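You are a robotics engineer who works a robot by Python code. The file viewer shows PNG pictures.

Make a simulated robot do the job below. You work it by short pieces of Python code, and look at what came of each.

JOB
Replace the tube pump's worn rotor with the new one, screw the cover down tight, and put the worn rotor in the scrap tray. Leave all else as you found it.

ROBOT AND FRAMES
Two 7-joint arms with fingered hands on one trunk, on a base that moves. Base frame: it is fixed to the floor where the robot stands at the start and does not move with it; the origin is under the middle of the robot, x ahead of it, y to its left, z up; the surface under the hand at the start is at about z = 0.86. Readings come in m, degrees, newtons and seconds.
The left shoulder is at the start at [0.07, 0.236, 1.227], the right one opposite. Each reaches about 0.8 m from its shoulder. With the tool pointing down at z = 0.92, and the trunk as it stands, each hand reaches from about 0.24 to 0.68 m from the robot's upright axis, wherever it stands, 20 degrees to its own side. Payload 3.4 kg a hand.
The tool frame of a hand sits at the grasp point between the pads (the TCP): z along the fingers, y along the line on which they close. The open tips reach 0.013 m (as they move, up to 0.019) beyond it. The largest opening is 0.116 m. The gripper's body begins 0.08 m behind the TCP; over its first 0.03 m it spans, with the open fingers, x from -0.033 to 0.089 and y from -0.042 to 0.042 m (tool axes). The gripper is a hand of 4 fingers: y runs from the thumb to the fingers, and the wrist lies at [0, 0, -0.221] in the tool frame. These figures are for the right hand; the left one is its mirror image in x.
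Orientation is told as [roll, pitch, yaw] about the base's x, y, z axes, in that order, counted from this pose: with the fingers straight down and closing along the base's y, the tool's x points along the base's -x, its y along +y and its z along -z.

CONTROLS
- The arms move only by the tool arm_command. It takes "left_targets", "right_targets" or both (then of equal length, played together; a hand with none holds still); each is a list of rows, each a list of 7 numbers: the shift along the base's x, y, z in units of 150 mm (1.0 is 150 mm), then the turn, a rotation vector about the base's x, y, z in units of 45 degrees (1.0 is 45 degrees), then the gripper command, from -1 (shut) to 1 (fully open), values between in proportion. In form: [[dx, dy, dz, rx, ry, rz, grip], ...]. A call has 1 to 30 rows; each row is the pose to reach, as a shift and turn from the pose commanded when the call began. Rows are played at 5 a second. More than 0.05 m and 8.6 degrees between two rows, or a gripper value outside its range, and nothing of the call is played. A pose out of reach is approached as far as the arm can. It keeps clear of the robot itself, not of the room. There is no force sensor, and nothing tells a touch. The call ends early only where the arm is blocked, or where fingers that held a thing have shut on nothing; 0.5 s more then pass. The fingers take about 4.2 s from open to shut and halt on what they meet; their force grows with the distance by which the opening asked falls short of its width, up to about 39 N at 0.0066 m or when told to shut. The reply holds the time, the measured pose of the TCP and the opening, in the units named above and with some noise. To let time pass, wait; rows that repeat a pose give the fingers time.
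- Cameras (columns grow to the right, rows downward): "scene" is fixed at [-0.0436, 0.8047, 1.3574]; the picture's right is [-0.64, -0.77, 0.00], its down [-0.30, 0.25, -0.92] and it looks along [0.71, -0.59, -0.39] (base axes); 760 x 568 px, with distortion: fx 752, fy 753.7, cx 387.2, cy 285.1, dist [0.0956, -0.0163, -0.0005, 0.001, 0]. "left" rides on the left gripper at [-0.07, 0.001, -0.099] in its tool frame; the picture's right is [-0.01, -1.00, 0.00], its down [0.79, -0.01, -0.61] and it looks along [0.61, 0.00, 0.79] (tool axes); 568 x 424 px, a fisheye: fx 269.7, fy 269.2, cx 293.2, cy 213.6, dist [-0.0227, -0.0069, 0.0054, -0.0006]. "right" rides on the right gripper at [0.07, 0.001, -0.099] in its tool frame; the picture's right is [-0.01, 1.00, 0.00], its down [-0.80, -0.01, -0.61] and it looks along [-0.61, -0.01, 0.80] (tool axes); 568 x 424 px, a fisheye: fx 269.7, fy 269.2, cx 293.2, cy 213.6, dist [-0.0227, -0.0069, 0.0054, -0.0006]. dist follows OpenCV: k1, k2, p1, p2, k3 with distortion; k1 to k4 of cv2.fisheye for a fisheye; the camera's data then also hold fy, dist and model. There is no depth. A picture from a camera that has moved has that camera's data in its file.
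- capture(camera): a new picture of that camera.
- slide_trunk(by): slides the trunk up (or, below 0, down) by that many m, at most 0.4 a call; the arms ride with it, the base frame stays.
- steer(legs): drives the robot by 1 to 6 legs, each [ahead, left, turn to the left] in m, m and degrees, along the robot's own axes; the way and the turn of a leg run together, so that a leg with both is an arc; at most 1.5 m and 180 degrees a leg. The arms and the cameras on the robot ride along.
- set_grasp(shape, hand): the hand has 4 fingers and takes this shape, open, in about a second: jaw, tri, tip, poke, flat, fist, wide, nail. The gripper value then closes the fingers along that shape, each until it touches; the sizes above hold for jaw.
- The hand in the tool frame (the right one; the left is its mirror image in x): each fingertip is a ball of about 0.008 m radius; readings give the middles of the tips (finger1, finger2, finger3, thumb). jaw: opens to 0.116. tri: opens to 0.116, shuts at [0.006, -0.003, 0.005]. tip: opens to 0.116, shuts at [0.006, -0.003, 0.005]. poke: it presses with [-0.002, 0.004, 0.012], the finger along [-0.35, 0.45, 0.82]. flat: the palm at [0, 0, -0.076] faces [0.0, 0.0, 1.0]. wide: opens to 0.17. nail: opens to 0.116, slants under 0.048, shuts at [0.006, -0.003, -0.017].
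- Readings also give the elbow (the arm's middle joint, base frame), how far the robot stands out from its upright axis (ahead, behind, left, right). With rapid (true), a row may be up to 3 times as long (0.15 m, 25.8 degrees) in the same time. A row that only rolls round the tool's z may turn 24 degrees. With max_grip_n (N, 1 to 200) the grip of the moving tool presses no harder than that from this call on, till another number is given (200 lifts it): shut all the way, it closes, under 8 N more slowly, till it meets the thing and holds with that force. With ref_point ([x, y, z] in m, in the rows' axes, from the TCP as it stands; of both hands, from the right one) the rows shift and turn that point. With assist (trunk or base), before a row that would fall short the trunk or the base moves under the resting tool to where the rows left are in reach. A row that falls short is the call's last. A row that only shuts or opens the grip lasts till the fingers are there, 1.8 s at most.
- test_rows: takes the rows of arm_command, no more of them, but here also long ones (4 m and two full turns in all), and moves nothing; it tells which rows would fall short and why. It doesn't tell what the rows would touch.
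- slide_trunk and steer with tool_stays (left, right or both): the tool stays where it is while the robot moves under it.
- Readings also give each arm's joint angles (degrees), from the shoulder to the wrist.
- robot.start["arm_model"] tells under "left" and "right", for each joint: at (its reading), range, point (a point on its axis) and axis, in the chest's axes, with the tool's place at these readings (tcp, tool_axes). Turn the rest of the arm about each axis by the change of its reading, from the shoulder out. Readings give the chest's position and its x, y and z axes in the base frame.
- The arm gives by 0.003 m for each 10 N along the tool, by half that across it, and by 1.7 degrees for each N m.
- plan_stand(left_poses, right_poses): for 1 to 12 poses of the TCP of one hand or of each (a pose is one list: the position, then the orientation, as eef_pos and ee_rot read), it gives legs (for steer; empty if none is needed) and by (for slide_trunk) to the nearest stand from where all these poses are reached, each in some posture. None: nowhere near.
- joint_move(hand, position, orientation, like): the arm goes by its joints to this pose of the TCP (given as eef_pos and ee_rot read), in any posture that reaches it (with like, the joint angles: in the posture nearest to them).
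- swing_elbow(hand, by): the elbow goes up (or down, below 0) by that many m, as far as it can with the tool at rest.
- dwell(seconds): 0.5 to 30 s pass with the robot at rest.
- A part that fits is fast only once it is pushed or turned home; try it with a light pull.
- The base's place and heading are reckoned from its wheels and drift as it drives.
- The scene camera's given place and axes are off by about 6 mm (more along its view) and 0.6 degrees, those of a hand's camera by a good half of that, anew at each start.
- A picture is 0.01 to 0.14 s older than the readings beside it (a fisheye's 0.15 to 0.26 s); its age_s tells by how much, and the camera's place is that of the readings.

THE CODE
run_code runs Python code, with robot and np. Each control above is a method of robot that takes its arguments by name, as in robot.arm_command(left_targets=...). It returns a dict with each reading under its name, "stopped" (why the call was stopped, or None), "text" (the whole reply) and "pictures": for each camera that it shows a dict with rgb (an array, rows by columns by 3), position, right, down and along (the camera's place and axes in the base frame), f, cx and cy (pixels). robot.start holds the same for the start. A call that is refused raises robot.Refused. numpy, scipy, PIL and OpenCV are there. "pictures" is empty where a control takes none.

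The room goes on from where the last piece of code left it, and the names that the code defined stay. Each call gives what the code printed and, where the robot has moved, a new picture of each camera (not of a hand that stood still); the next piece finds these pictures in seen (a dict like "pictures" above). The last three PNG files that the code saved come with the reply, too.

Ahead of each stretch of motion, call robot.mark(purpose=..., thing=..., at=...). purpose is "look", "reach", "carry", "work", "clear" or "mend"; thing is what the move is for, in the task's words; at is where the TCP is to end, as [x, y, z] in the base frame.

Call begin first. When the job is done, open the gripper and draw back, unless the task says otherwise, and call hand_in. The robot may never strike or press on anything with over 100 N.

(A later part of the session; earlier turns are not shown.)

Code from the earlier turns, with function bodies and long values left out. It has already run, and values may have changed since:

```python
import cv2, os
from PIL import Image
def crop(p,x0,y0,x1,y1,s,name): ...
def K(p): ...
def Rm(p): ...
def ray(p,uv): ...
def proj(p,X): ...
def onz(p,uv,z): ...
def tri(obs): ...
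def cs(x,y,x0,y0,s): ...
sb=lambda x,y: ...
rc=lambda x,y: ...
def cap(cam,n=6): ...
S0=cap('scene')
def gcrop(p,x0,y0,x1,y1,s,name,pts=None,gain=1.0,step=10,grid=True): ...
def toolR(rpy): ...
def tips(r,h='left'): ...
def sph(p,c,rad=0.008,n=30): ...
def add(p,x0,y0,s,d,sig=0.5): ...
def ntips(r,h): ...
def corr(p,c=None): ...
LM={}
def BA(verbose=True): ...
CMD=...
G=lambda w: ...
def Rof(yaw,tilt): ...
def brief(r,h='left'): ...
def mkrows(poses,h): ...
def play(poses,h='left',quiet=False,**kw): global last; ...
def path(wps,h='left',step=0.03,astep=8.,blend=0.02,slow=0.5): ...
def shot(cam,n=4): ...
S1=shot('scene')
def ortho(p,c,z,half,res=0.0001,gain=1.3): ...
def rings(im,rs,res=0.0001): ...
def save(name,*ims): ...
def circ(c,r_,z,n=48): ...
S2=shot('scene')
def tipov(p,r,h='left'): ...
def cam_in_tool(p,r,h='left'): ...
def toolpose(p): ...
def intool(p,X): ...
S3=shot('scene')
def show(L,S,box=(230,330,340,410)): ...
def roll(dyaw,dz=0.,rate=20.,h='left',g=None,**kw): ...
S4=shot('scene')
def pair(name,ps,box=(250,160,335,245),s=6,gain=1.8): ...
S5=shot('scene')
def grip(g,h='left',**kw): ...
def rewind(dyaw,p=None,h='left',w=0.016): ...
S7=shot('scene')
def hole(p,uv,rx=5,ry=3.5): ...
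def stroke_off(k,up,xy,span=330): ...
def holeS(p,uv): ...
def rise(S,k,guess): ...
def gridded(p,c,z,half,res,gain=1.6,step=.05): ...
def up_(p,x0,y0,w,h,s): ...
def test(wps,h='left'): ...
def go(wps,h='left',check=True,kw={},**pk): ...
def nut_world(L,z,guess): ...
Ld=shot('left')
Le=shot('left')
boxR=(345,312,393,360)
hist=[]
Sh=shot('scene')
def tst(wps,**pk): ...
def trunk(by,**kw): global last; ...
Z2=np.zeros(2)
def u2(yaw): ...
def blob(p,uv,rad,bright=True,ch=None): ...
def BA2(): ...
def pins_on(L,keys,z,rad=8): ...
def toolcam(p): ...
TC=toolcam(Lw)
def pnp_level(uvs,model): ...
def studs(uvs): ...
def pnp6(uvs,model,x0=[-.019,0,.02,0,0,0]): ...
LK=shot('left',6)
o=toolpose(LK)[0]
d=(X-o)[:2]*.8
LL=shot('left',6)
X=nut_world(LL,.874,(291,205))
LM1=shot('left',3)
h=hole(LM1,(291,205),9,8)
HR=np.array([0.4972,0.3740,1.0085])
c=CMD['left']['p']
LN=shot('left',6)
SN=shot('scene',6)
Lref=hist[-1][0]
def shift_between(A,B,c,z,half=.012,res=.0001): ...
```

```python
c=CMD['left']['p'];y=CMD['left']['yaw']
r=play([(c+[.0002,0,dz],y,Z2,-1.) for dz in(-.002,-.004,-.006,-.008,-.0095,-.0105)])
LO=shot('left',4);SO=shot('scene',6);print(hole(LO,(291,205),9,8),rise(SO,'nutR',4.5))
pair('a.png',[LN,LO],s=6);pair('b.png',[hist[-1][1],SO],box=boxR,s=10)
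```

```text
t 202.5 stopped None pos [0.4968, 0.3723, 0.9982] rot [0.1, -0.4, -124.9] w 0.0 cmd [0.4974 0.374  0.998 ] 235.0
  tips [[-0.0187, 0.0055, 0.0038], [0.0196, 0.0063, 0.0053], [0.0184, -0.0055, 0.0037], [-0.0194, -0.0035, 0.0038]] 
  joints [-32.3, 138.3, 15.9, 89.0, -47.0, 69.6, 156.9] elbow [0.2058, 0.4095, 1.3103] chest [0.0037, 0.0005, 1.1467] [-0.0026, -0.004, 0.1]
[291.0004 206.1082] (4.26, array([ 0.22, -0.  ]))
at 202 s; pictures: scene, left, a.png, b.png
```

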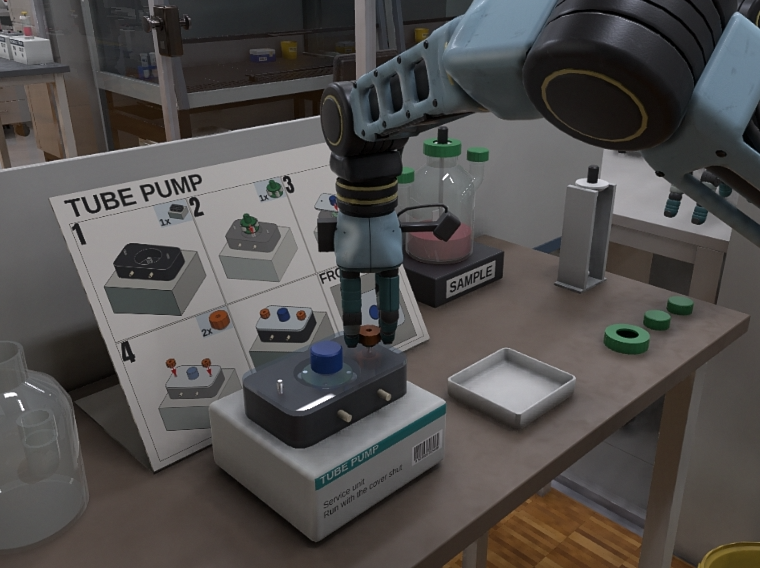

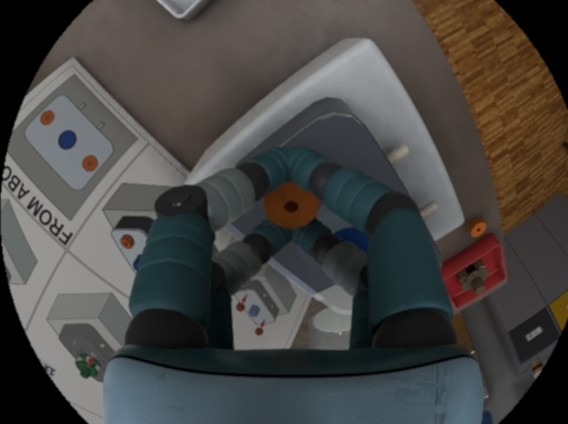

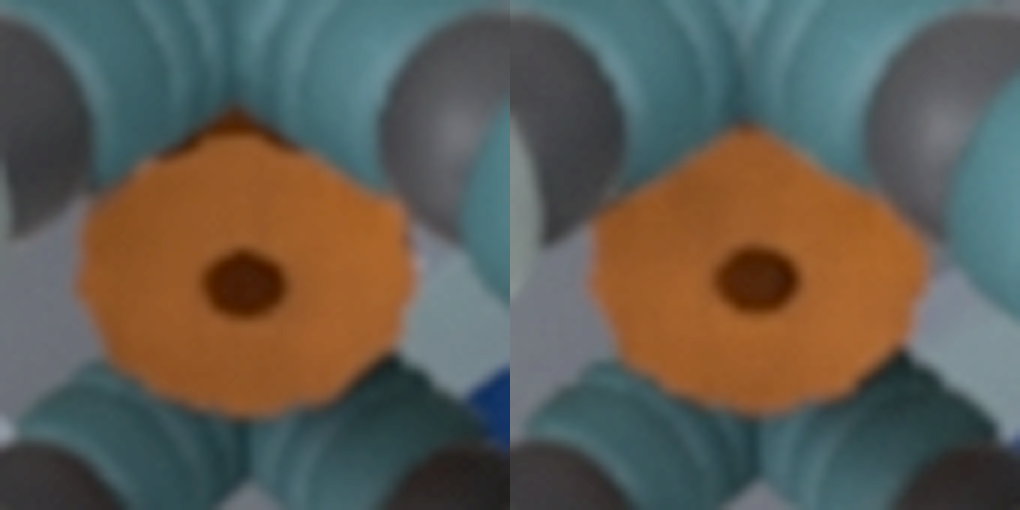

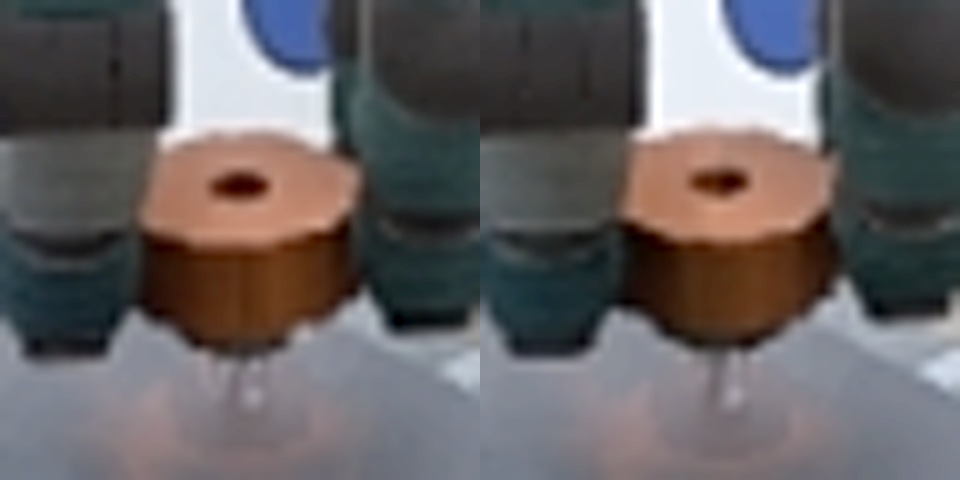

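```python
robot.mark(purpose='work',thing='screw down the right thumb nut',at=[*LM['studR'][:2],0.9955])
r=roll(-328,-0.0018,18)
LP=shot('left',2);print(hole(LP,(291,205),9,8))
pS=CMD['left']['p'].copy()
r=rewind(330,[pS[0],pS[1],0.9978])
LQ=shot('left',3);SQ=shot('scene',6);print(hole(LQ,(291,205),9,8),rise(SQ,'nutR',3.5))
pair('a.png',[LO,LP,LQ],s=5);pair('b.png',[SO,SQ],box=boxR,s=10)
```

```text
t 207.1 stopped None pos [0.4965, 0.3721, 0.9978] rot [-0.2, -0.1, -92.9] w 0.0 cmd [0.4974 0.374  0.9962] -93.0
  tips [[-0.0191, 0.0069, 0.0049], [0.0189, 0.0057, 0.005], [0.0194, -0.007, 0.005], [-0.0205, -0.0044, 0.0049]] 
  joints [-50.0, 120.3, 49.5, 89.4, -70.9, 85.8, -160.8] elbow [0.2009, 0.4593, 1.2353] chest [0.0029, 0.0016, 1.1458] [-0.0026, -0.004, 0.1]
[289.9515 206.6814]
t 211.8 stopped None pos [0.4967, 0.372, 0.9979] rot [-0.1, 0.0, -122.8] w 0.0151 cmd [0.4974 0.374  0.9978] 237.0
  tips [[-0.0185, 0.0166, 0.0054], [0.0199, 0.0158, 0.0051], [0.019, -0.0153, 0.0043], [-0.0189, -0.0158, 0.0051]] 
  joints [-32.1, 138.8, 15.4, 89.3, -46.8, 69.1, 159.1] elbow [0.2071, 0.4082, 1.3088] chest [0.0027, 0.0019, 1.1457] [-0.0026, -0.004, 0.1]
[291.5094 206.5699] (3.35, array([-0.12,  0.  ]))
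at 212 s; pictures: scene, left, a.png, b.png
```

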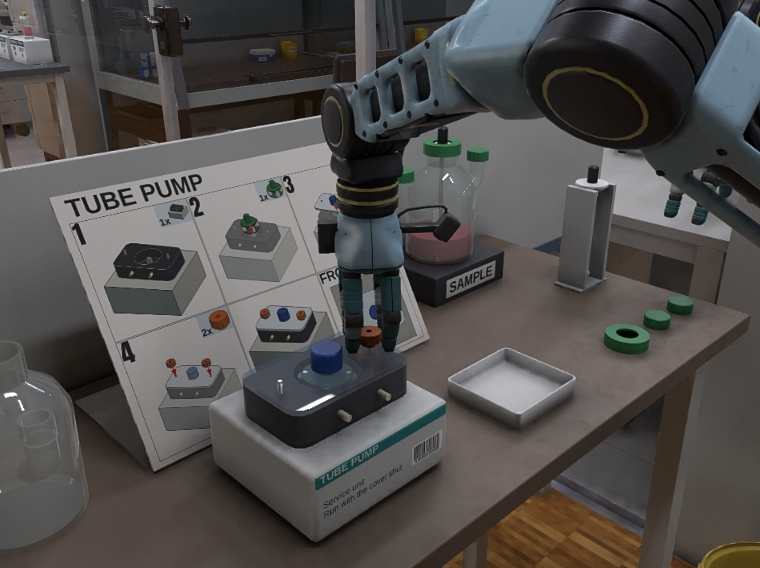

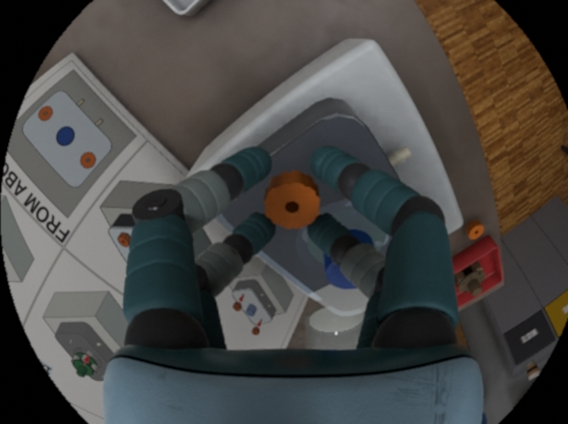

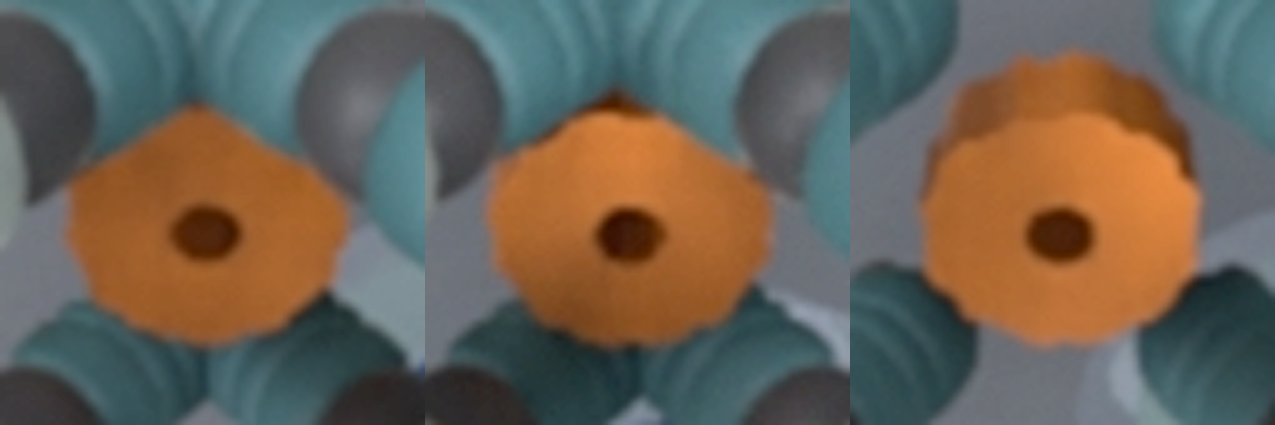

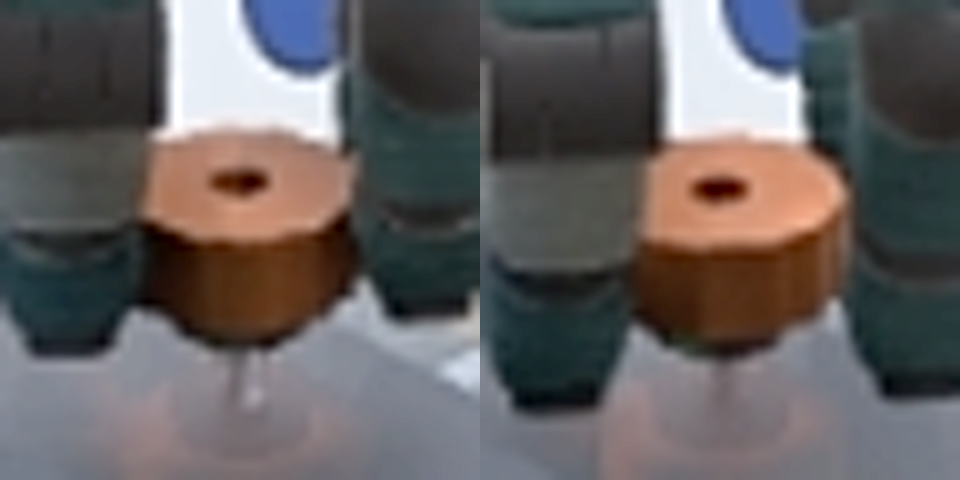

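```python
up=3.35;hs=[]
for i in range(3):
    grip(-1.,quiet=True,max_grip_n=9)
    roll(-330,-0.0012,22)
    rewind(330,[pS[0],pS[1],max(0.9950,0.9958+(up-.92)*.001-0.0013)])
    L_=shot('left',2);S_=shot('scene',4);z,e=rise(S_,'nutR',up-.9);print('rise',z,e,hole(L_,(291,205),9,8));hs.append((L_,S_));d=up-z;up=z
    if not .5<d<1.4 or np.abs(e).max()>.7: break
pair('a.png',[h[0] for h in hs],s=5);pair('b.png',[h[1] for h in hs]+[S1],box=boxR,s=8)
```

```text
t 217.0 stopped None pos [0.4991, 0.3721, 0.9977] rot [-0.1, 0.0, -93.0] w 0.0 cmd [0.4974 0.374  0.9966] -93.0
  tips [[-0.0185, 0.0069, 0.0047], [0.0194, 0.0039, 0.0035], [0.0189, -0.0068, 0.0042], [-0.0186, -0.0033, 0.0046]] 
  joints [-51.1, 120.3, 50.8, 88.9, -71.4, 86.1, -160.9] elbow [0.2024, 0.4635, 1.232] chest [0.0032, 0.0016, 1.146] [-0.0026, -0.004, 0.1]
t 221.7 stopped None pos [0.4977, 0.3736, 0.9954] rot [-0.1, -0.1, -123.0] w 0.0153 cmd [0.4974 0.374  0.9969] 237.0
  tips [[-0.0186, 0.0154, 0.0059], [0.0191, 0.0156, 0.0058], [0.0185, -0.0163, 0.005], [-0.0189, -0.0159, 0.0051]] 
  joints [-32.7, 137.8, 16.6, 89.1, -47.9, 69.6, 159.4] elbow [0.2047, 0.4181, 1.306] chest [0.0027, 0.0019, 1.1454] [-0.0026, -0.004, 0.1]
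rise 2.54 [-0.11  0.  ] [291.486 204.945]
t 226.8 stopped None pos [0.4972, 0.3724, 0.9958] rot [0.1, 0.1, -92.8] w 0.0 cmd [0.4974 0.374  0.9957] -93.0
  tips [[-0.019, 0.0075, 0.0053], [0.02, 0.0058, 0.0051], [0.0193, -0.0066, 0.006], [-0.0179, -0.0054, 0.0036]] 
  joints [-51.7, 119.9, 51.5, 89.5, -72.2, 86.2, -160.3] elbow [0.2022, 0.4582, 1.2295] chest [0.0042, 0.0008, 1.1467] [-0.0026, -0.004, 0.1]
t 231.5 stopped None pos [0.4969, 0.373, 0.9961] rot [0.0, 0.0, -123.0] w 0.0177 cmd [0.4974 0.374  0.9961] 237.0
  tips [[-0.0189, 0.016, 0.0043], [0.0194, 0.0161, 0.0033], [0.0193, -0.0152, 0.0053], [-0.019, -0.0163, 0.0035]] 
  joints [-32.8, 137.4, 17.0, 89.2, -48.3, 69.9, 159.6] elbow [0.2047, 0.4146, 1.3048] chest [0.0042, 0.0011, 1.1463] [-0.0026, -0.004, 0.1]
rise 1.73 [ 0. -0.] [290.4792 205.4964]
t 236.7 stopped None pos [0.4974, 0.3719, 0.9957] rot [-0.2, 0.0, -92.8] w 0.0 cmd [0.4974 0.374  0.9949] -93.0
  tips [[-0.0189, 0.0065, 0.0038], [0.0189, 0.0057, 0.005], [0.0182, -0.0062, 0.0049], [-0.0189, -0.0049, 0.0034]] 
  joints [-51.6, 119.9, 51.5, 89.3, -71.9, 86.5, -160.5] elbow [0.2007, 0.4637, 1.2272] chest [0.0029, 0.0006, 1.1455] [-0.0026, -0.004, 0.1]
t 241.4 stopped None pos [0.4997, 0.3729, 0.9952] rot [-0.1, -0.2, -122.8] w 0.0169 cmd [0.4974 0.374  0.9953] 237.0
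  tips [[-0.0184, 0.0152, 0.0051], [0.0187, 0.0167, 0.0039], [0.0193, -0.0164, 0.005], [-0.0187, -0.0158, 0.0044]] 
  joints [-33.7, 136.3, 18.4, 88.9, -49.8, 70.5, 160.3] elbow [0.2037, 0.4182, 1.3006] chest [0.0029, 0.0008, 1.1467] [-0.0026, -0.004, 0.1]
rise 0.83 [-0.08  0.  ] [292.1968 202.2969]
at 241 s; pictures: scene, a.png, b.png
```

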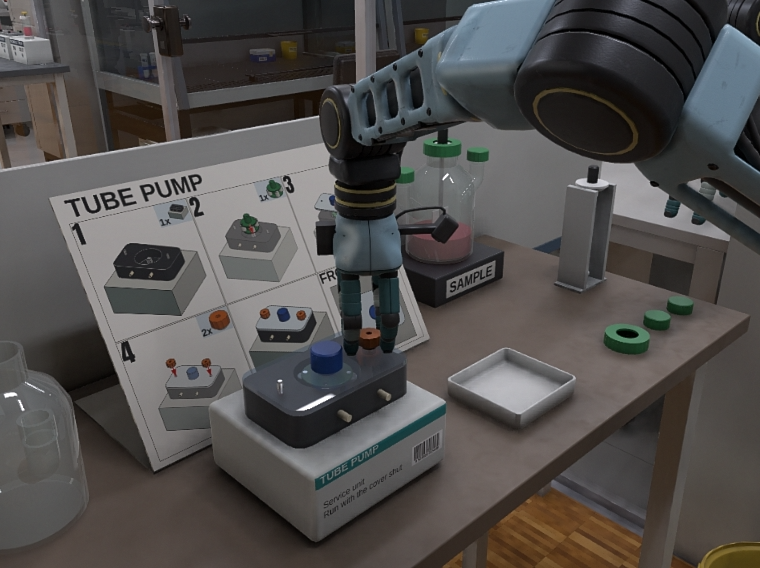

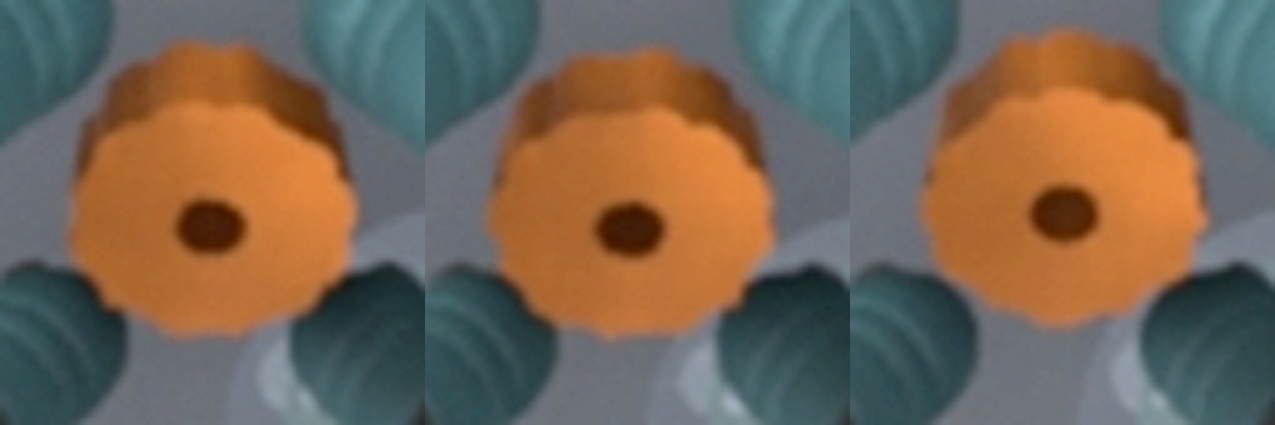

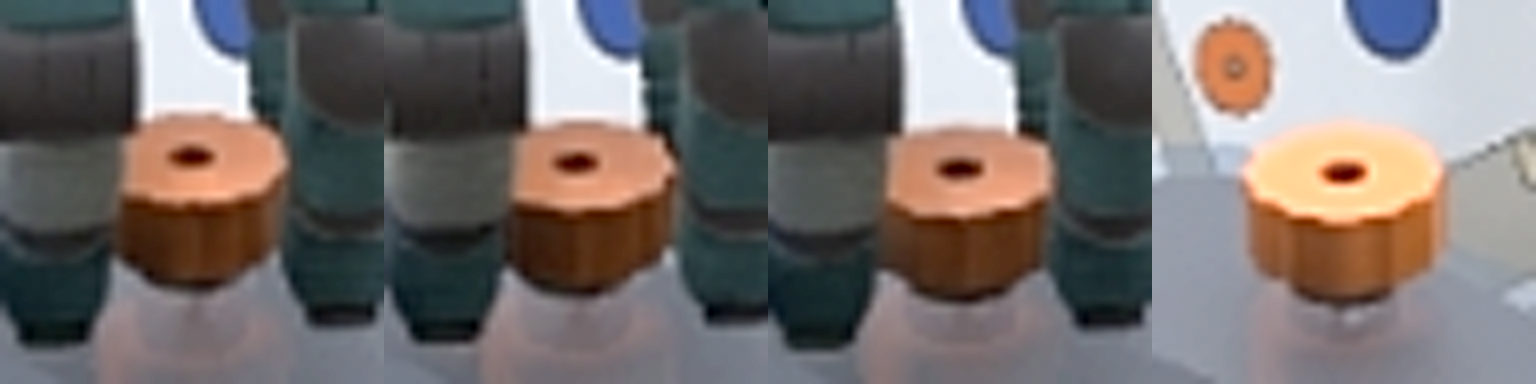

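```python
from scipy.ndimage import map_coordinates
def ribs(L,n=12,plot=False):
    h=hole(L,(291,205),9,8);C=onz(TC,h,-0.0003)
    th=np.radians(np.r_[np.arange(50,115,1.),np.arange(245,310,1.)]);rr=np.arange(.010,.0155,.00005)
    P_=C+np.stack([np.outer(np.cos(th),rr),np.outer(np.sin(th),rr),np.zeros((len(th),len(rr)))],-1)
    uv=proj(TC,P_.reshape(-1,3));im=L['rgb'].astype(float);I=map_coordinates(im[...,0]-im[...,2],[uv[:,1],uv[:,0]],order=3).reshape(len(th),-1)
    w=np.clip((I-I[:,-8:].mean(1)[:,None])/(I[:,:10].mean(1)-I[:,-8:].mean(1))[:,None],0,1);R_=(.010+w.sum(1)*.00005)*1000
    side=(th>np.pi)*1.;t=th-np.where(side>0,np.radians(277),np.radians(82))
    A=np.c_[np.cos(n*th),np.sin(n*th),side,1-side,side*t,(1-side)*t,side*t*t,(1-side)*t*t];x=np.linalg.lstsq(A,R_,rcond=None)[0]
    return round(float(np.degrees(np.arctan2(x[1],x[0]))/n%(360/n)),1),round(float(np.hypot(x[0],x[1])),2)
print([ribs(L) for L in(LM1,LN,LO,LP,LQ,hs[0][0],hs[1][0],hs[2][0])])
c=CMD['left'];pp=c['p']+[-.0004,0,-.0003]
play([(pp,c['yaw'],Z2,c['g']),(pp,c['yaw'],Z2,-1.)],max_grip_n=20)
T0=shot('left',3);print(ribs(T0))
roll(-230,-0.0005,20);T1=shot('left',3);print(ribs(T1))
roll(-50,0,12);T2=shot('left',3);print(ribs(T2))
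ST2=shot('scene',4)
pair('a.png',[T0,T1,T2],s=5)
```

```text
[(27.6, 0.23), (26.4, 0.21), (24.5, 0.26), (12.9, 0.16), (12.7, 0.22), (19.6, 0.23), (6.5, 0.29), (1.8, 0.24)]
t 243.4 stopped None pos [0.4972, 0.3722, 0.9955] rot [-0.1, -0.2, -122.9] w 0.0 cmd [0.497 0.374 0.995] 237.0
  tips [[-0.0188, 0.0051, 0.0041], [0.0189, 0.0043, 0.0036], [0.0182, -0.0024, 0.004], [-0.0187, -0.0029, 0.0039]] 
  joints [-33.7, 136.2, 18.5, 89.0, -49.9, 70.5, 160.3] elbow [0.2037, 0.4182, 1.3006] chest [0.0024, 0.0003, 1.1467] [-0.0026, -0.004, 0.1]
(2.1, 0.19)
t 246.7 stopped None pos [0.4976, 0.3748, 0.9951] rot [0.3, 0.0, 7.0] w 0.0 cmd [0.497  0.374  0.9945] 7.0
  tips [[-0.0193, 0.0093, 0.0074], [0.0184, 0.0034, 0.0034], [0.0182, -0.0024, 0.004], [-0.0184, 0.0012, 0.0013]] 
  joints [-47.0, 121.9, 44.7, 89.3, -69.0, 83.8, -61.7] elbow [0.2004, 0.4583, 1.241] chest [0.0026, 0.0008, 1.1449] [-0.0026, -0.004, 0.1]
(21.1, 0.35)
t 248.5 stopped None pos [0.4974, 0.3719, 0.996] rot [0.1, -0.2, -43.2] w 0.0 cmd [0.497  0.374  0.9945] -43.0
  tips [[-0.0193, 0.0093, 0.0074], [0.0196, 0.0036, 0.0042], [0.0191, -0.0055, 0.0043], [-0.0185, 0.001, 0.0011]] 
  joints [-49.6, 120.3, 48.8, 89.6, -70.9, 85.1, -111.1] elbow [0.2029, 0.4626, 1.235] chest [0.0032, -0.0002, 1.1452] [-0.0026, -0.004, 0.1]
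(17.0, 0.23)
at 249 s; pictures: scene, left, a.png
```

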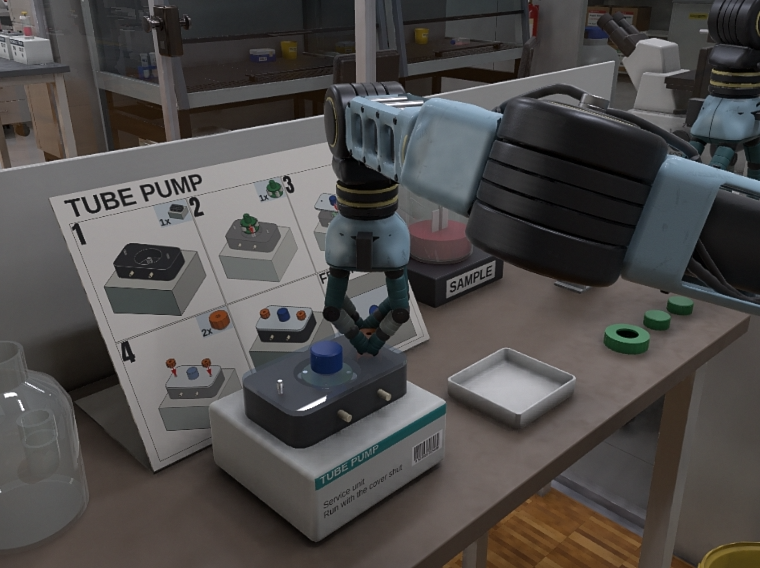

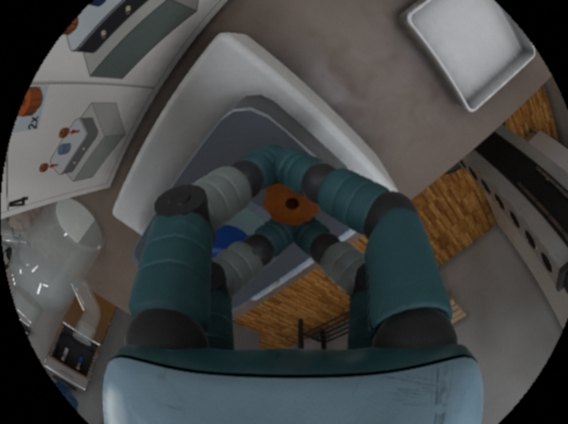

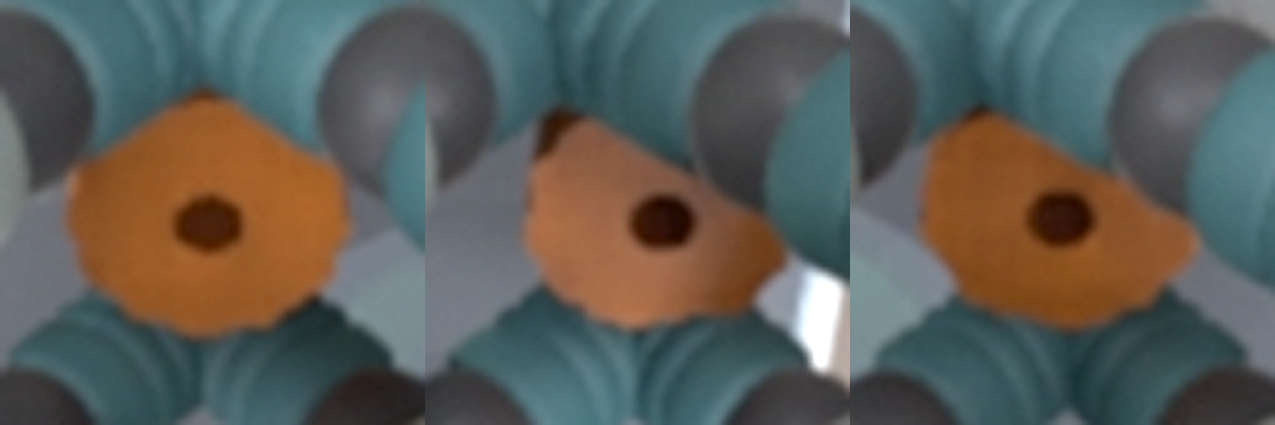

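```python
roll(-24,0,12);T3=shot('left',3);print(ribs(T3))
roll(-24,0,12);T4=shot('left',3);print(ribs(T4))
pair('a.png',[T2,T3,T4],s=5)
```

```text
t 249.8 stopped None pos [0.4979, 0.3719, 0.996] rot [0.3, -0.1, -67.0] w 0.0 cmd [0.497  0.374  0.9945] -67.0
  tips [[-0.0193, 0.0093, 0.0074], [0.0178, 0.002, 0.003], [0.0182, -0.0039, 0.0054], [-0.0185, 0.001, 0.0011]] 
  joints [-49.9, 120.1, 49.3, 89.8, -71.3, 85.2, -134.7] elbow [0.2016, 0.462, 1.2354] chest [0.0037, -0.0003, 1.1452] [-0.0026, -0.004, 0.1]
(17.5, 0.05)
t 251.1 stopped None pos [0.4979, 0.3716, 0.996] rot [0.1, 0.0, -91.1] w 0.0 cmd [0.497  0.374  0.9945] -91.0
  tips [[-0.0193, 0.0093, 0.0074], [0.0181, 0.0007, 0.001], [0.019, -0.0067, 0.0059], [-0.0185, 0.001, 0.0011]] 
  joints [-51.9, 119.5, 51.9, 89.6, -72.3, 86.2, -158.6] elbow [0.2022, 0.4633, 1.2275] chest [0.0038, 0.0006, 1.1483] [-0.0026, -0.004, 0.1]
(7.2, 0.06)
at 251 s; pictures: scene, left, a.png
```

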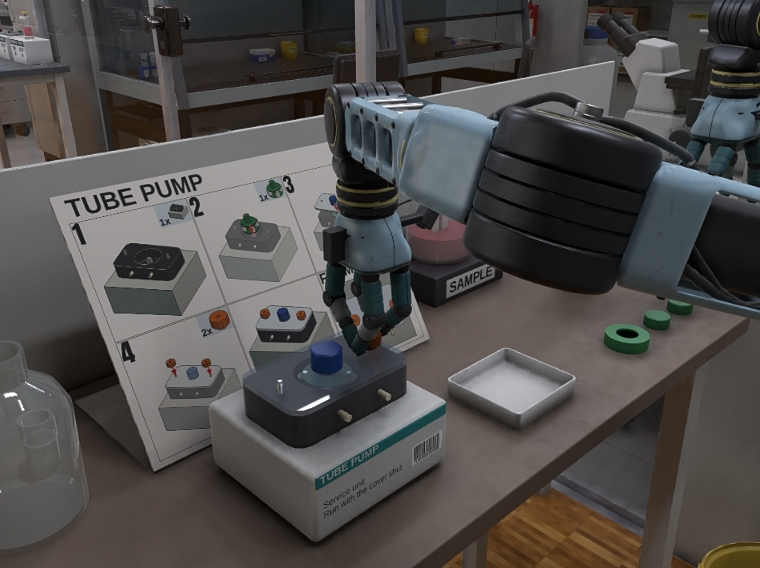

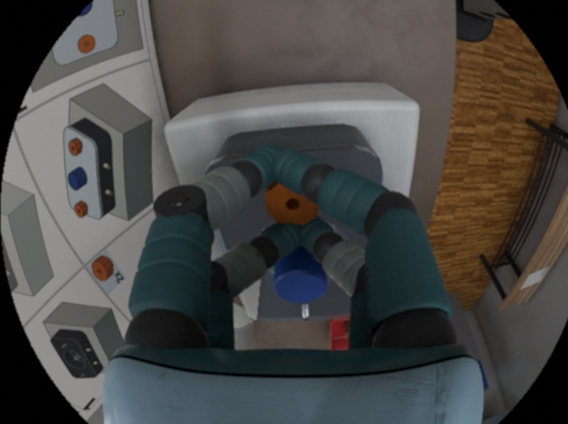

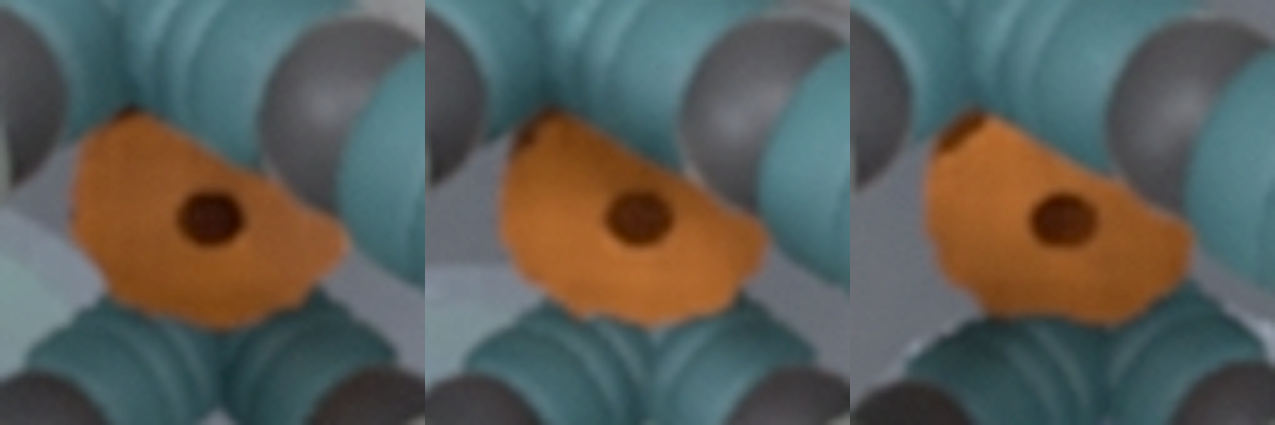

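```python
def profile(L,th,z=0.0):
    h=hole(L,(291,205),9,8);C=onz(TC,h,z);rr=np.arange(.010,.0155,.00005);th=np.radians(th)
    P_=C+np.stack([np.outer(np.cos(th),rr),np.outer(np.sin(th),rr),np.zeros((len(th),len(rr)))],-1)
    uv=proj(TC,P_.reshape(-1,3));im=L['rgb'].astype(float)
    return np.stack([map_coordinates(im[...,k],[uv[:,1],uv[:,0]],order=3).reshape(len(th),-1) for k in range(3)],-1)
def ribs2(L,arcs=((52,118),(272,308)),n=12):
    A=[];b=[]
    for j,(a0,a1) in enumerate(arcs):
        th=np.arange(a0,a1,1.);Pq=profile(L,th);I=Pq[...,0]-Pq[...,2]
        w=np.clip((I-I[:,-8:].mean(1)[:,None])/(I[:,:10].mean(1)-I[:,-8:].mean(1))[:,None],0,1);R_=10+w.sum(1)*.05
        M=np.zeros((len(th),2+2*len(arcs)));M[:,0]=np.cos(np.radians(n*th));M[:,1]=np.sin(np.radians(n*th));M[:,2+2*j]=1;M[:,3+2*j]=th-th.mean();A.append(M);b.append(R_)
    x=np.linalg.lstsq(np.vstack(A),np.concatenate(b),rcond=None)[0];ph=np.degrees(np.arctan2(x[1],x[0]))/n%(360/n)
    return 'hand %.1f world %.1f amp %.2f'%(ph,(L['r']['left_ee_rot'][2]-ph)%30,np.hypot(x[0],x[1]))
def unwrap(name,Ls_):
    ims=[cv2.resize((255*np.clip(profile(L,np.arange(0,360,.25))/255*1.8,0,1)**.8).astype(np.uint8).transpose(1,0,2)[::-1],None,fx=1,fy=1.3) for L in Ls_]
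    im=np.vstack(ims).copy()
    for a in range(0,360,30): cv2.line(im,(a*4,0),(a*4,im.shape[0]),(255,255,255),1)
    Image.fromarray(im).save(name)
for L in(Ld,Le,T0,T1,T2,T3,T4): print(ribs2(L))
unwrap('a.png',[Ld,Le,T0,T1,T2,T3,T4])
```

```text
hand 3.5 world 23.6 amp 0.18
hand 11.0 world 16.1 amp 0.13
hand 1.5 world 25.6 amp 0.19
hand 22.4 world 14.6 amp 0.28
hand 19.3 world 27.5 amp 0.31
hand 20.8 world 2.2 amp 0.12
hand 25.4 world 3.5 amp 0.12
at 251 s; pictures: a.png
```

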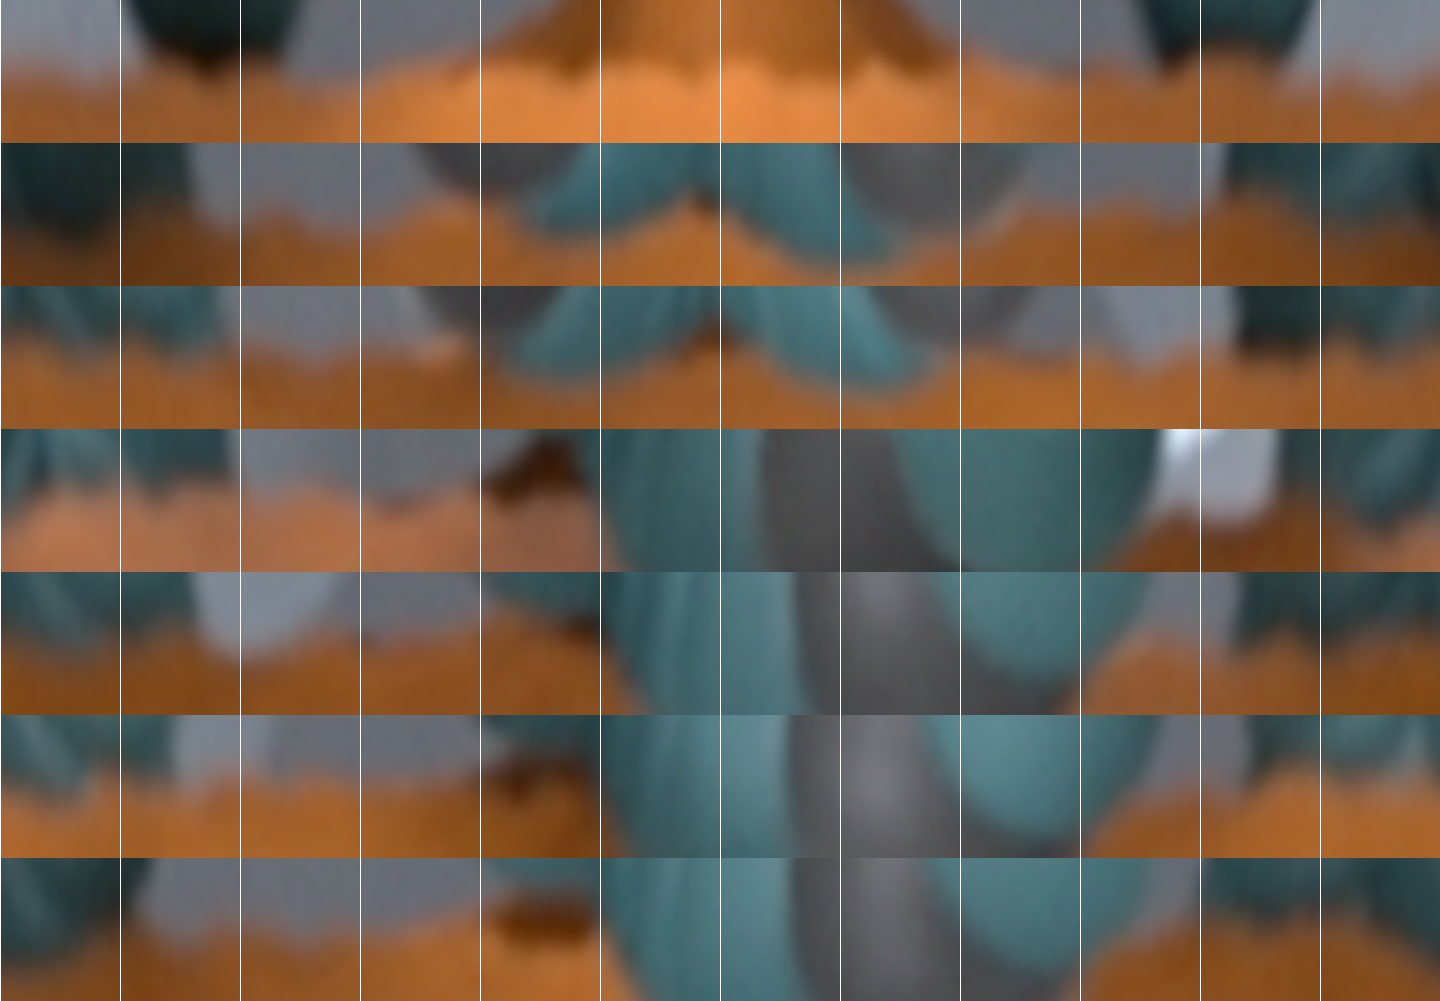

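```python
r=grip(G(.018))
assert min(abs(t[1]) for t in r['left_fingertips'])>.0125
T5=shot('left',4);print(ribs2(T5,((0,85),(130,230),(275,359))))
r=roll(238,0.001,23)
T6=shot('left',4);ST6=shot('scene',10);print(ribs2(T6,((0,85),(275,359))),rise(ST6,'nutR',0),[rise(S,'nutR',0) for S in(S0,S1,S2,S3,S4,S5,S7)])
pair('b.png',[S1,ST6],box=boxR,s=12);pair('a.png',[Ld,T5,T6],s=5)
```

```text
t 252.1 stopped None pos [0.4968, 0.3727, 0.9945] rot [0.0, 0.0, -91.0] w 0.0191 cmd [0.497  0.374  0.9945] -91.0
  tips [[-0.0194, 0.0178, 0.0033], [0.019, 0.0168, 0.0043], [0.0189, -0.017, 0.0048], [-0.0179, -0.0166, 0.0041]] 
  joints [-52.0, 119.5, 51.7, 89.7, -72.4, 86.1, -158.4] elbow [0.2032, 0.4644, 1.2271] chest [0.0035, 0.0011, 1.1482] [-0.0026, -0.004, 0.1]
hand 4.0 world 25.0 amp 0.30
t 255.1 stopped None pos [0.497, 0.373, 0.9954] rot [0.3, 0.0, 147.1] w 0.0186 cmd [0.497  0.374  0.9955] 147.0
  tips [[-0.0194, 0.0178, 0.0033], [0.0191, 0.0169, 0.0046], [0.0189, -0.017, 0.0048], [-0.0179, -0.0166, 0.0041]] 
  joints [-36.1, 131.2, 25.3, 89.4, -56.2, 74.4, 73.6] elbow [0.201, 0.4349, 1.2844] chest [0.0025, 0.0006, 1.1461] [-0.0026, -0.004, 0.1]
hand 1.2 world 25.9 amp 0.33 (-0.06, array([-0.01,  0.  ])) [(-0.0, array([-0.04,  0.  ])), (0.0, array([0., 0.])), (0.0, array([-0.01,  0.  ])), (-0.01, array([-0.01,  0.  ])), (0.0, array([-0.,  0.])), (0.0, array([-0.,  0.])), (0.01, array([ 0.03, -0.  ]))]
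at 255 s; pictures: scene, left, b.png, a.png
```

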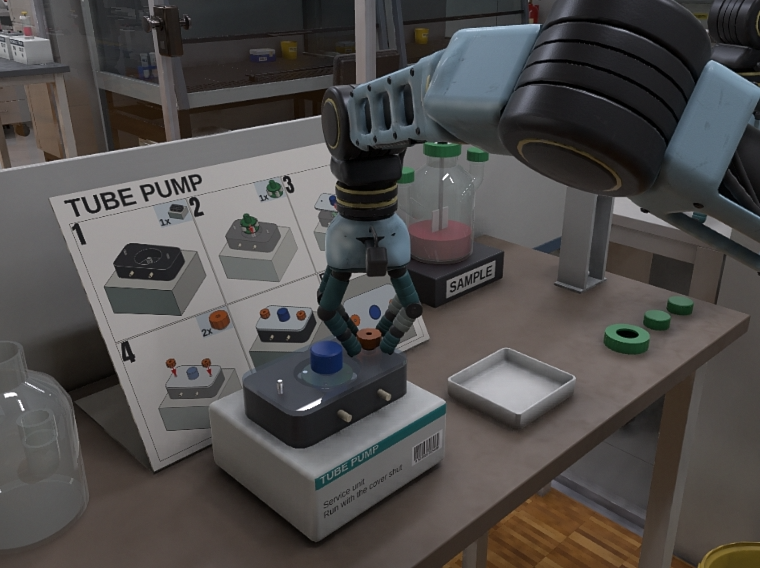

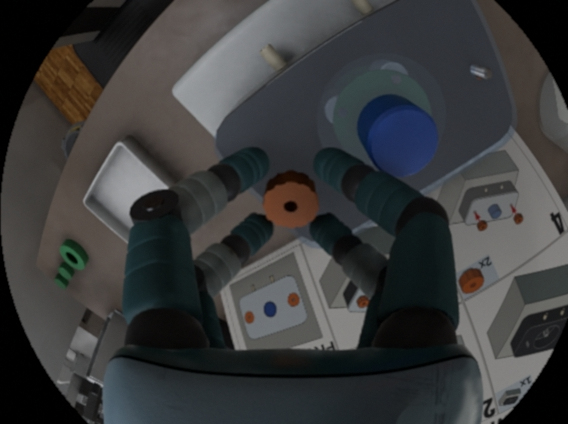

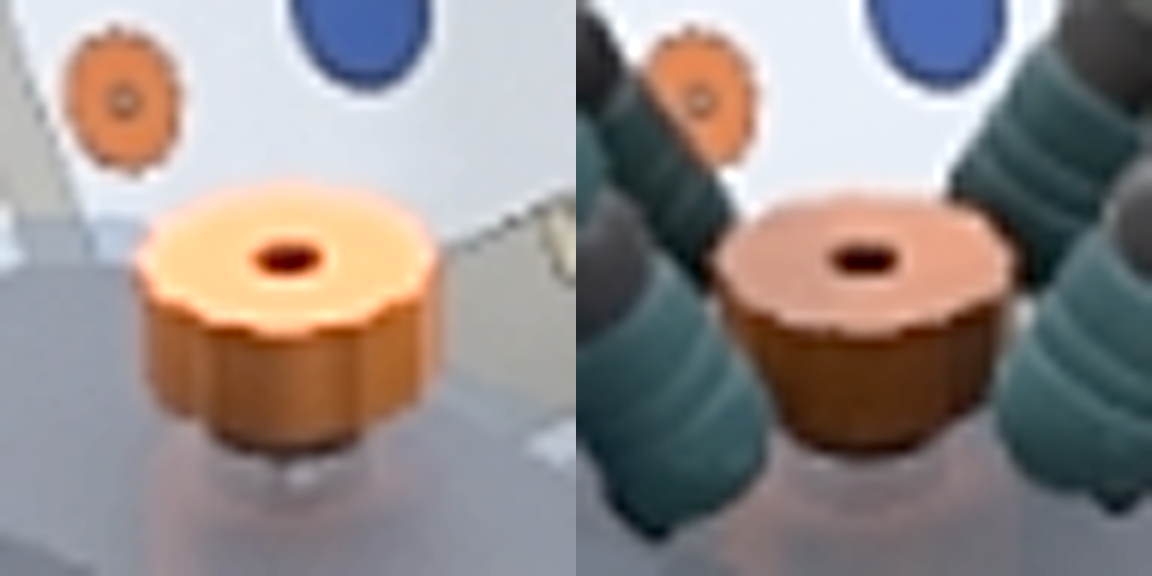

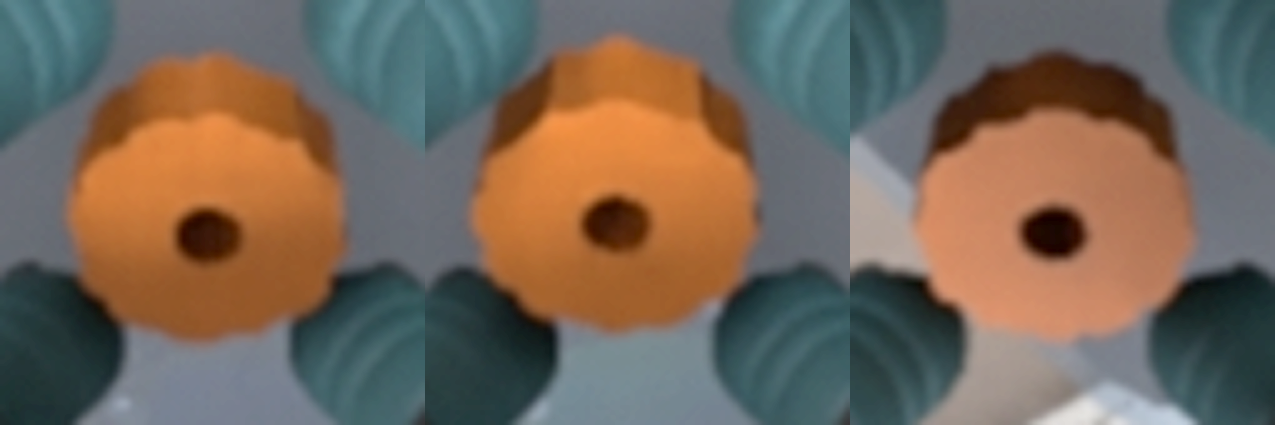

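```python
def to_pinch(dxy=(0,0)):
    c=CMD['left'];u=u2(c['yaw']);d=np.array([*dxy,0])
    return play([(c['p']-s*u+d*s/.019,c['yaw'],Z2,G(w)) for s,w in[(.0005,.023),(.003,.028),(.006,.032),(.011,.035),(.016,.036),(.019,.036)]])
def twist(dyaw,step=5,**kw):
    c=CMD['left'];piv=c['p']+.019*u2(c['yaw']);n=int(np.ceil(abs(dyaw)/step))
    return play([(piv-.019*u2(y),y,Z2,c['g']) for y in c['yaw']+dyaw*np.arange(1,n+1)/n],**kw)
to_pinch()
U0=shot('left',4);h=hole(U0,(291,168),9,8);X=onz(corr(U0),h,.9958);print(h,intool(U0,X)*1000)
gcrop(U0,230,110,360,260,6,'a.png',gain=1.6)
```

```text
t 256.8 stopped None pos [0.5117, 0.3643, 0.9938] rot [0.3, 0.0, 147.1] w 0.036 cmd [0.5129 0.3637 0.9955] 147.0
  tips [[-0.0189, 0.0266, 0.0048], [0.0179, 0.026, 0.0054], [0.0192, -0.0263, 0.0054], [-0.0179, -0.0263, 0.0055]] 
  joints [-39.9, 134.4, 27.3, 85.3, -54.2, 74.0, 72.9] elbow [0.2154, 0.4233, 1.2832] chest [0.0026, 0.0006, 1.1461] [-0.0026, -0.004, 0.1]
[287.3482 172.8815] [-17.6586   2.0075  -1.8505]
at 257 s; pictures: scene, left, a.png
```

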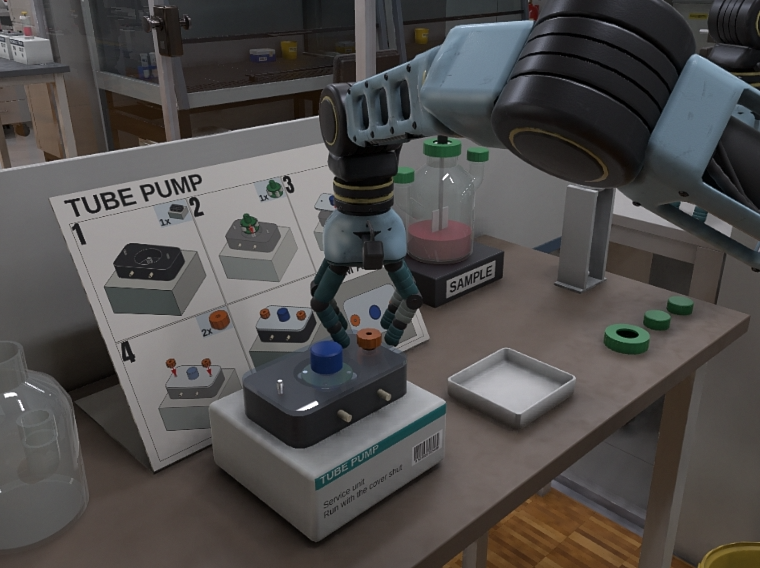

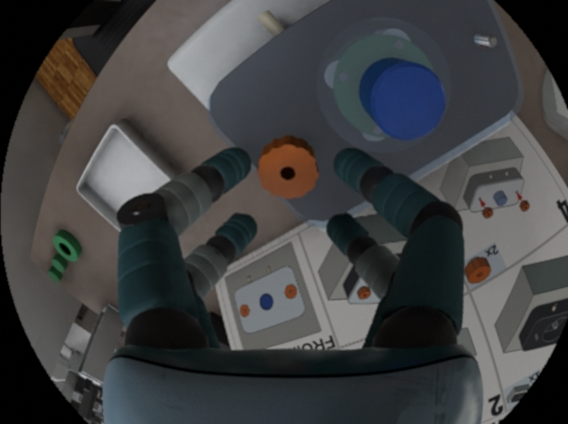

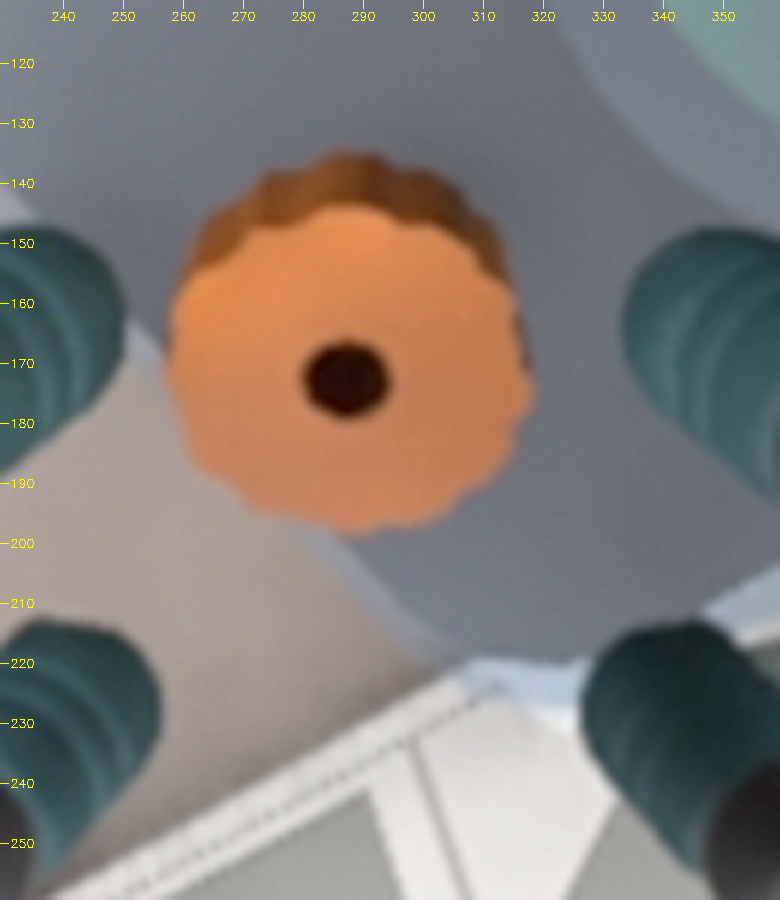

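```python
def ribs3(L,guess=(289,172),arcs=((0,60),(128,232),(300,359)),z=-.0005,n=12):
    h=hole(L,guess,10,9);C=onz(TC,h,z);rr=np.arange(.011,.0148,.00005);A=[];b=[];im=L['rgb'].astype(float)
    for j,(a0,a1) in enumerate(arcs):
        th=np.radians(np.arange(a0,a1,1.))
        P_=C+np.stack([np.outer(np.cos(th),rr),np.outer(np.sin(th),rr),np.zeros((len(th),len(rr)))],-1);uv=proj(TC,P_.reshape(-1,3))
        I=map_coordinates(im[...,0]-.6*im[...,2],[uv[:,1],uv[:,0]],order=3).reshape(len(th),-1)
        con=I[:,:10].mean(1)-I[:,-8:].mean(1);w=np.clip((I-I[:,-8:].mean(1)[:,None])/np.maximum(con,1)[:,None],0,1);R_=11+w.sum(1)*.05
        M=np.zeros((len(th),2+3*len(arcs)));M[:,0]=np.cos(n*th);M[:,1]=np.sin(n*th);t=th-th.mean();M[:,2+3*j]=1;M[:,3+3*j]=t;M[:,4+3*j]=t*t
        k=np.clip(con/30,0,1)**2;A.append(M*k[:,None]);b.append(R_*k)
    x=np.linalg.lstsq(np.vstack(A),np.concatenate(b),rcond=None)[0];ph=np.degrees(np.arctan2(x[1],x[0]))/n%30
    return 'hole %s hand %.1f world %.1f amp %.2f'%(h.round(1),ph,(L['r']['left_ee_rot'][2]-ph)%30,np.hypot(x[0],x[1]))
print(ribs3(U0))
c=CMD['left'];pp=c['p']+toolR([0,0,c['yaw']])@np.array([.0005,.0008,-.0006])
play([(pp,c['yaw'],Z2,G(.033)),(pp,c['yaw'],Z2,-1.)],max_grip_n=25)
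U1=shot('left',4);print(ribs3(U1))
twist(-15);U2=shot('left',4);print(ribs3(U2));SU2=shot('scene',4)
print([blob(S,proj(corr(S),LM['studL']),3.5) for S in(SN,SU2)])
pair('a.png',[U0,U1,U2],box=(240,120,340,250),s=5)
```

```text
hole [287.4 172.9] hand 1.8 world 25.3 amp 0.23
t 259.5 stopped None pos [0.5143, 0.3622, 0.995] rot [0.3, 0.1, 147.0] w 0.0136 cmd [0.5129 0.3627 0.9961] 147.0
  tips [[-0.0188, 0.0175, 0.0041], [0.0191, 0.005, 0.0026], [0.0192, -0.0045, 0.0044], [-0.018, -0.0151, 0.0031]] 
  joints [-40.0, 134.7, 27.5, 85.2, -54.0, 74.1, 72.9] elbow [0.2185, 0.4214, 1.2831] chest [0.0046, 0.0018, 1.1456] [-0.0026, -0.004, 0.1]
hole [287.2 168. ] hand 0.8 world 26.2 amp 0.23
t 260.6 stopped None pos [0.5118, 0.3583, 0.9938] rot [0.1, 0.2, 132.2] w 0.0135 cmd [0.5097 0.3589 0.9961] 132.0
  tips [[-0.0188, 0.0175, 0.0041], [0.0191, 0.005, 0.0026], [0.0192, -0.0045, 0.0044], [-0.0184, -0.0152, 0.0034]] 
  joints [-39.8, 133.4, 28.9, 87.0, -55.8, 74.6, 59.9] elbow [0.2172, 0.4274, 1.2829] chest [0.0052, 0.0009, 1.1468] [-0.0026, -0.004, 0.1]
hole [288.1 167.6] hand 26.2 world 16.0 amp 0.23
[array([279.4467, 380.4957]), array([279.4505, 380.488 ])]
at 261 s; pictures: scene, left, a.png
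```

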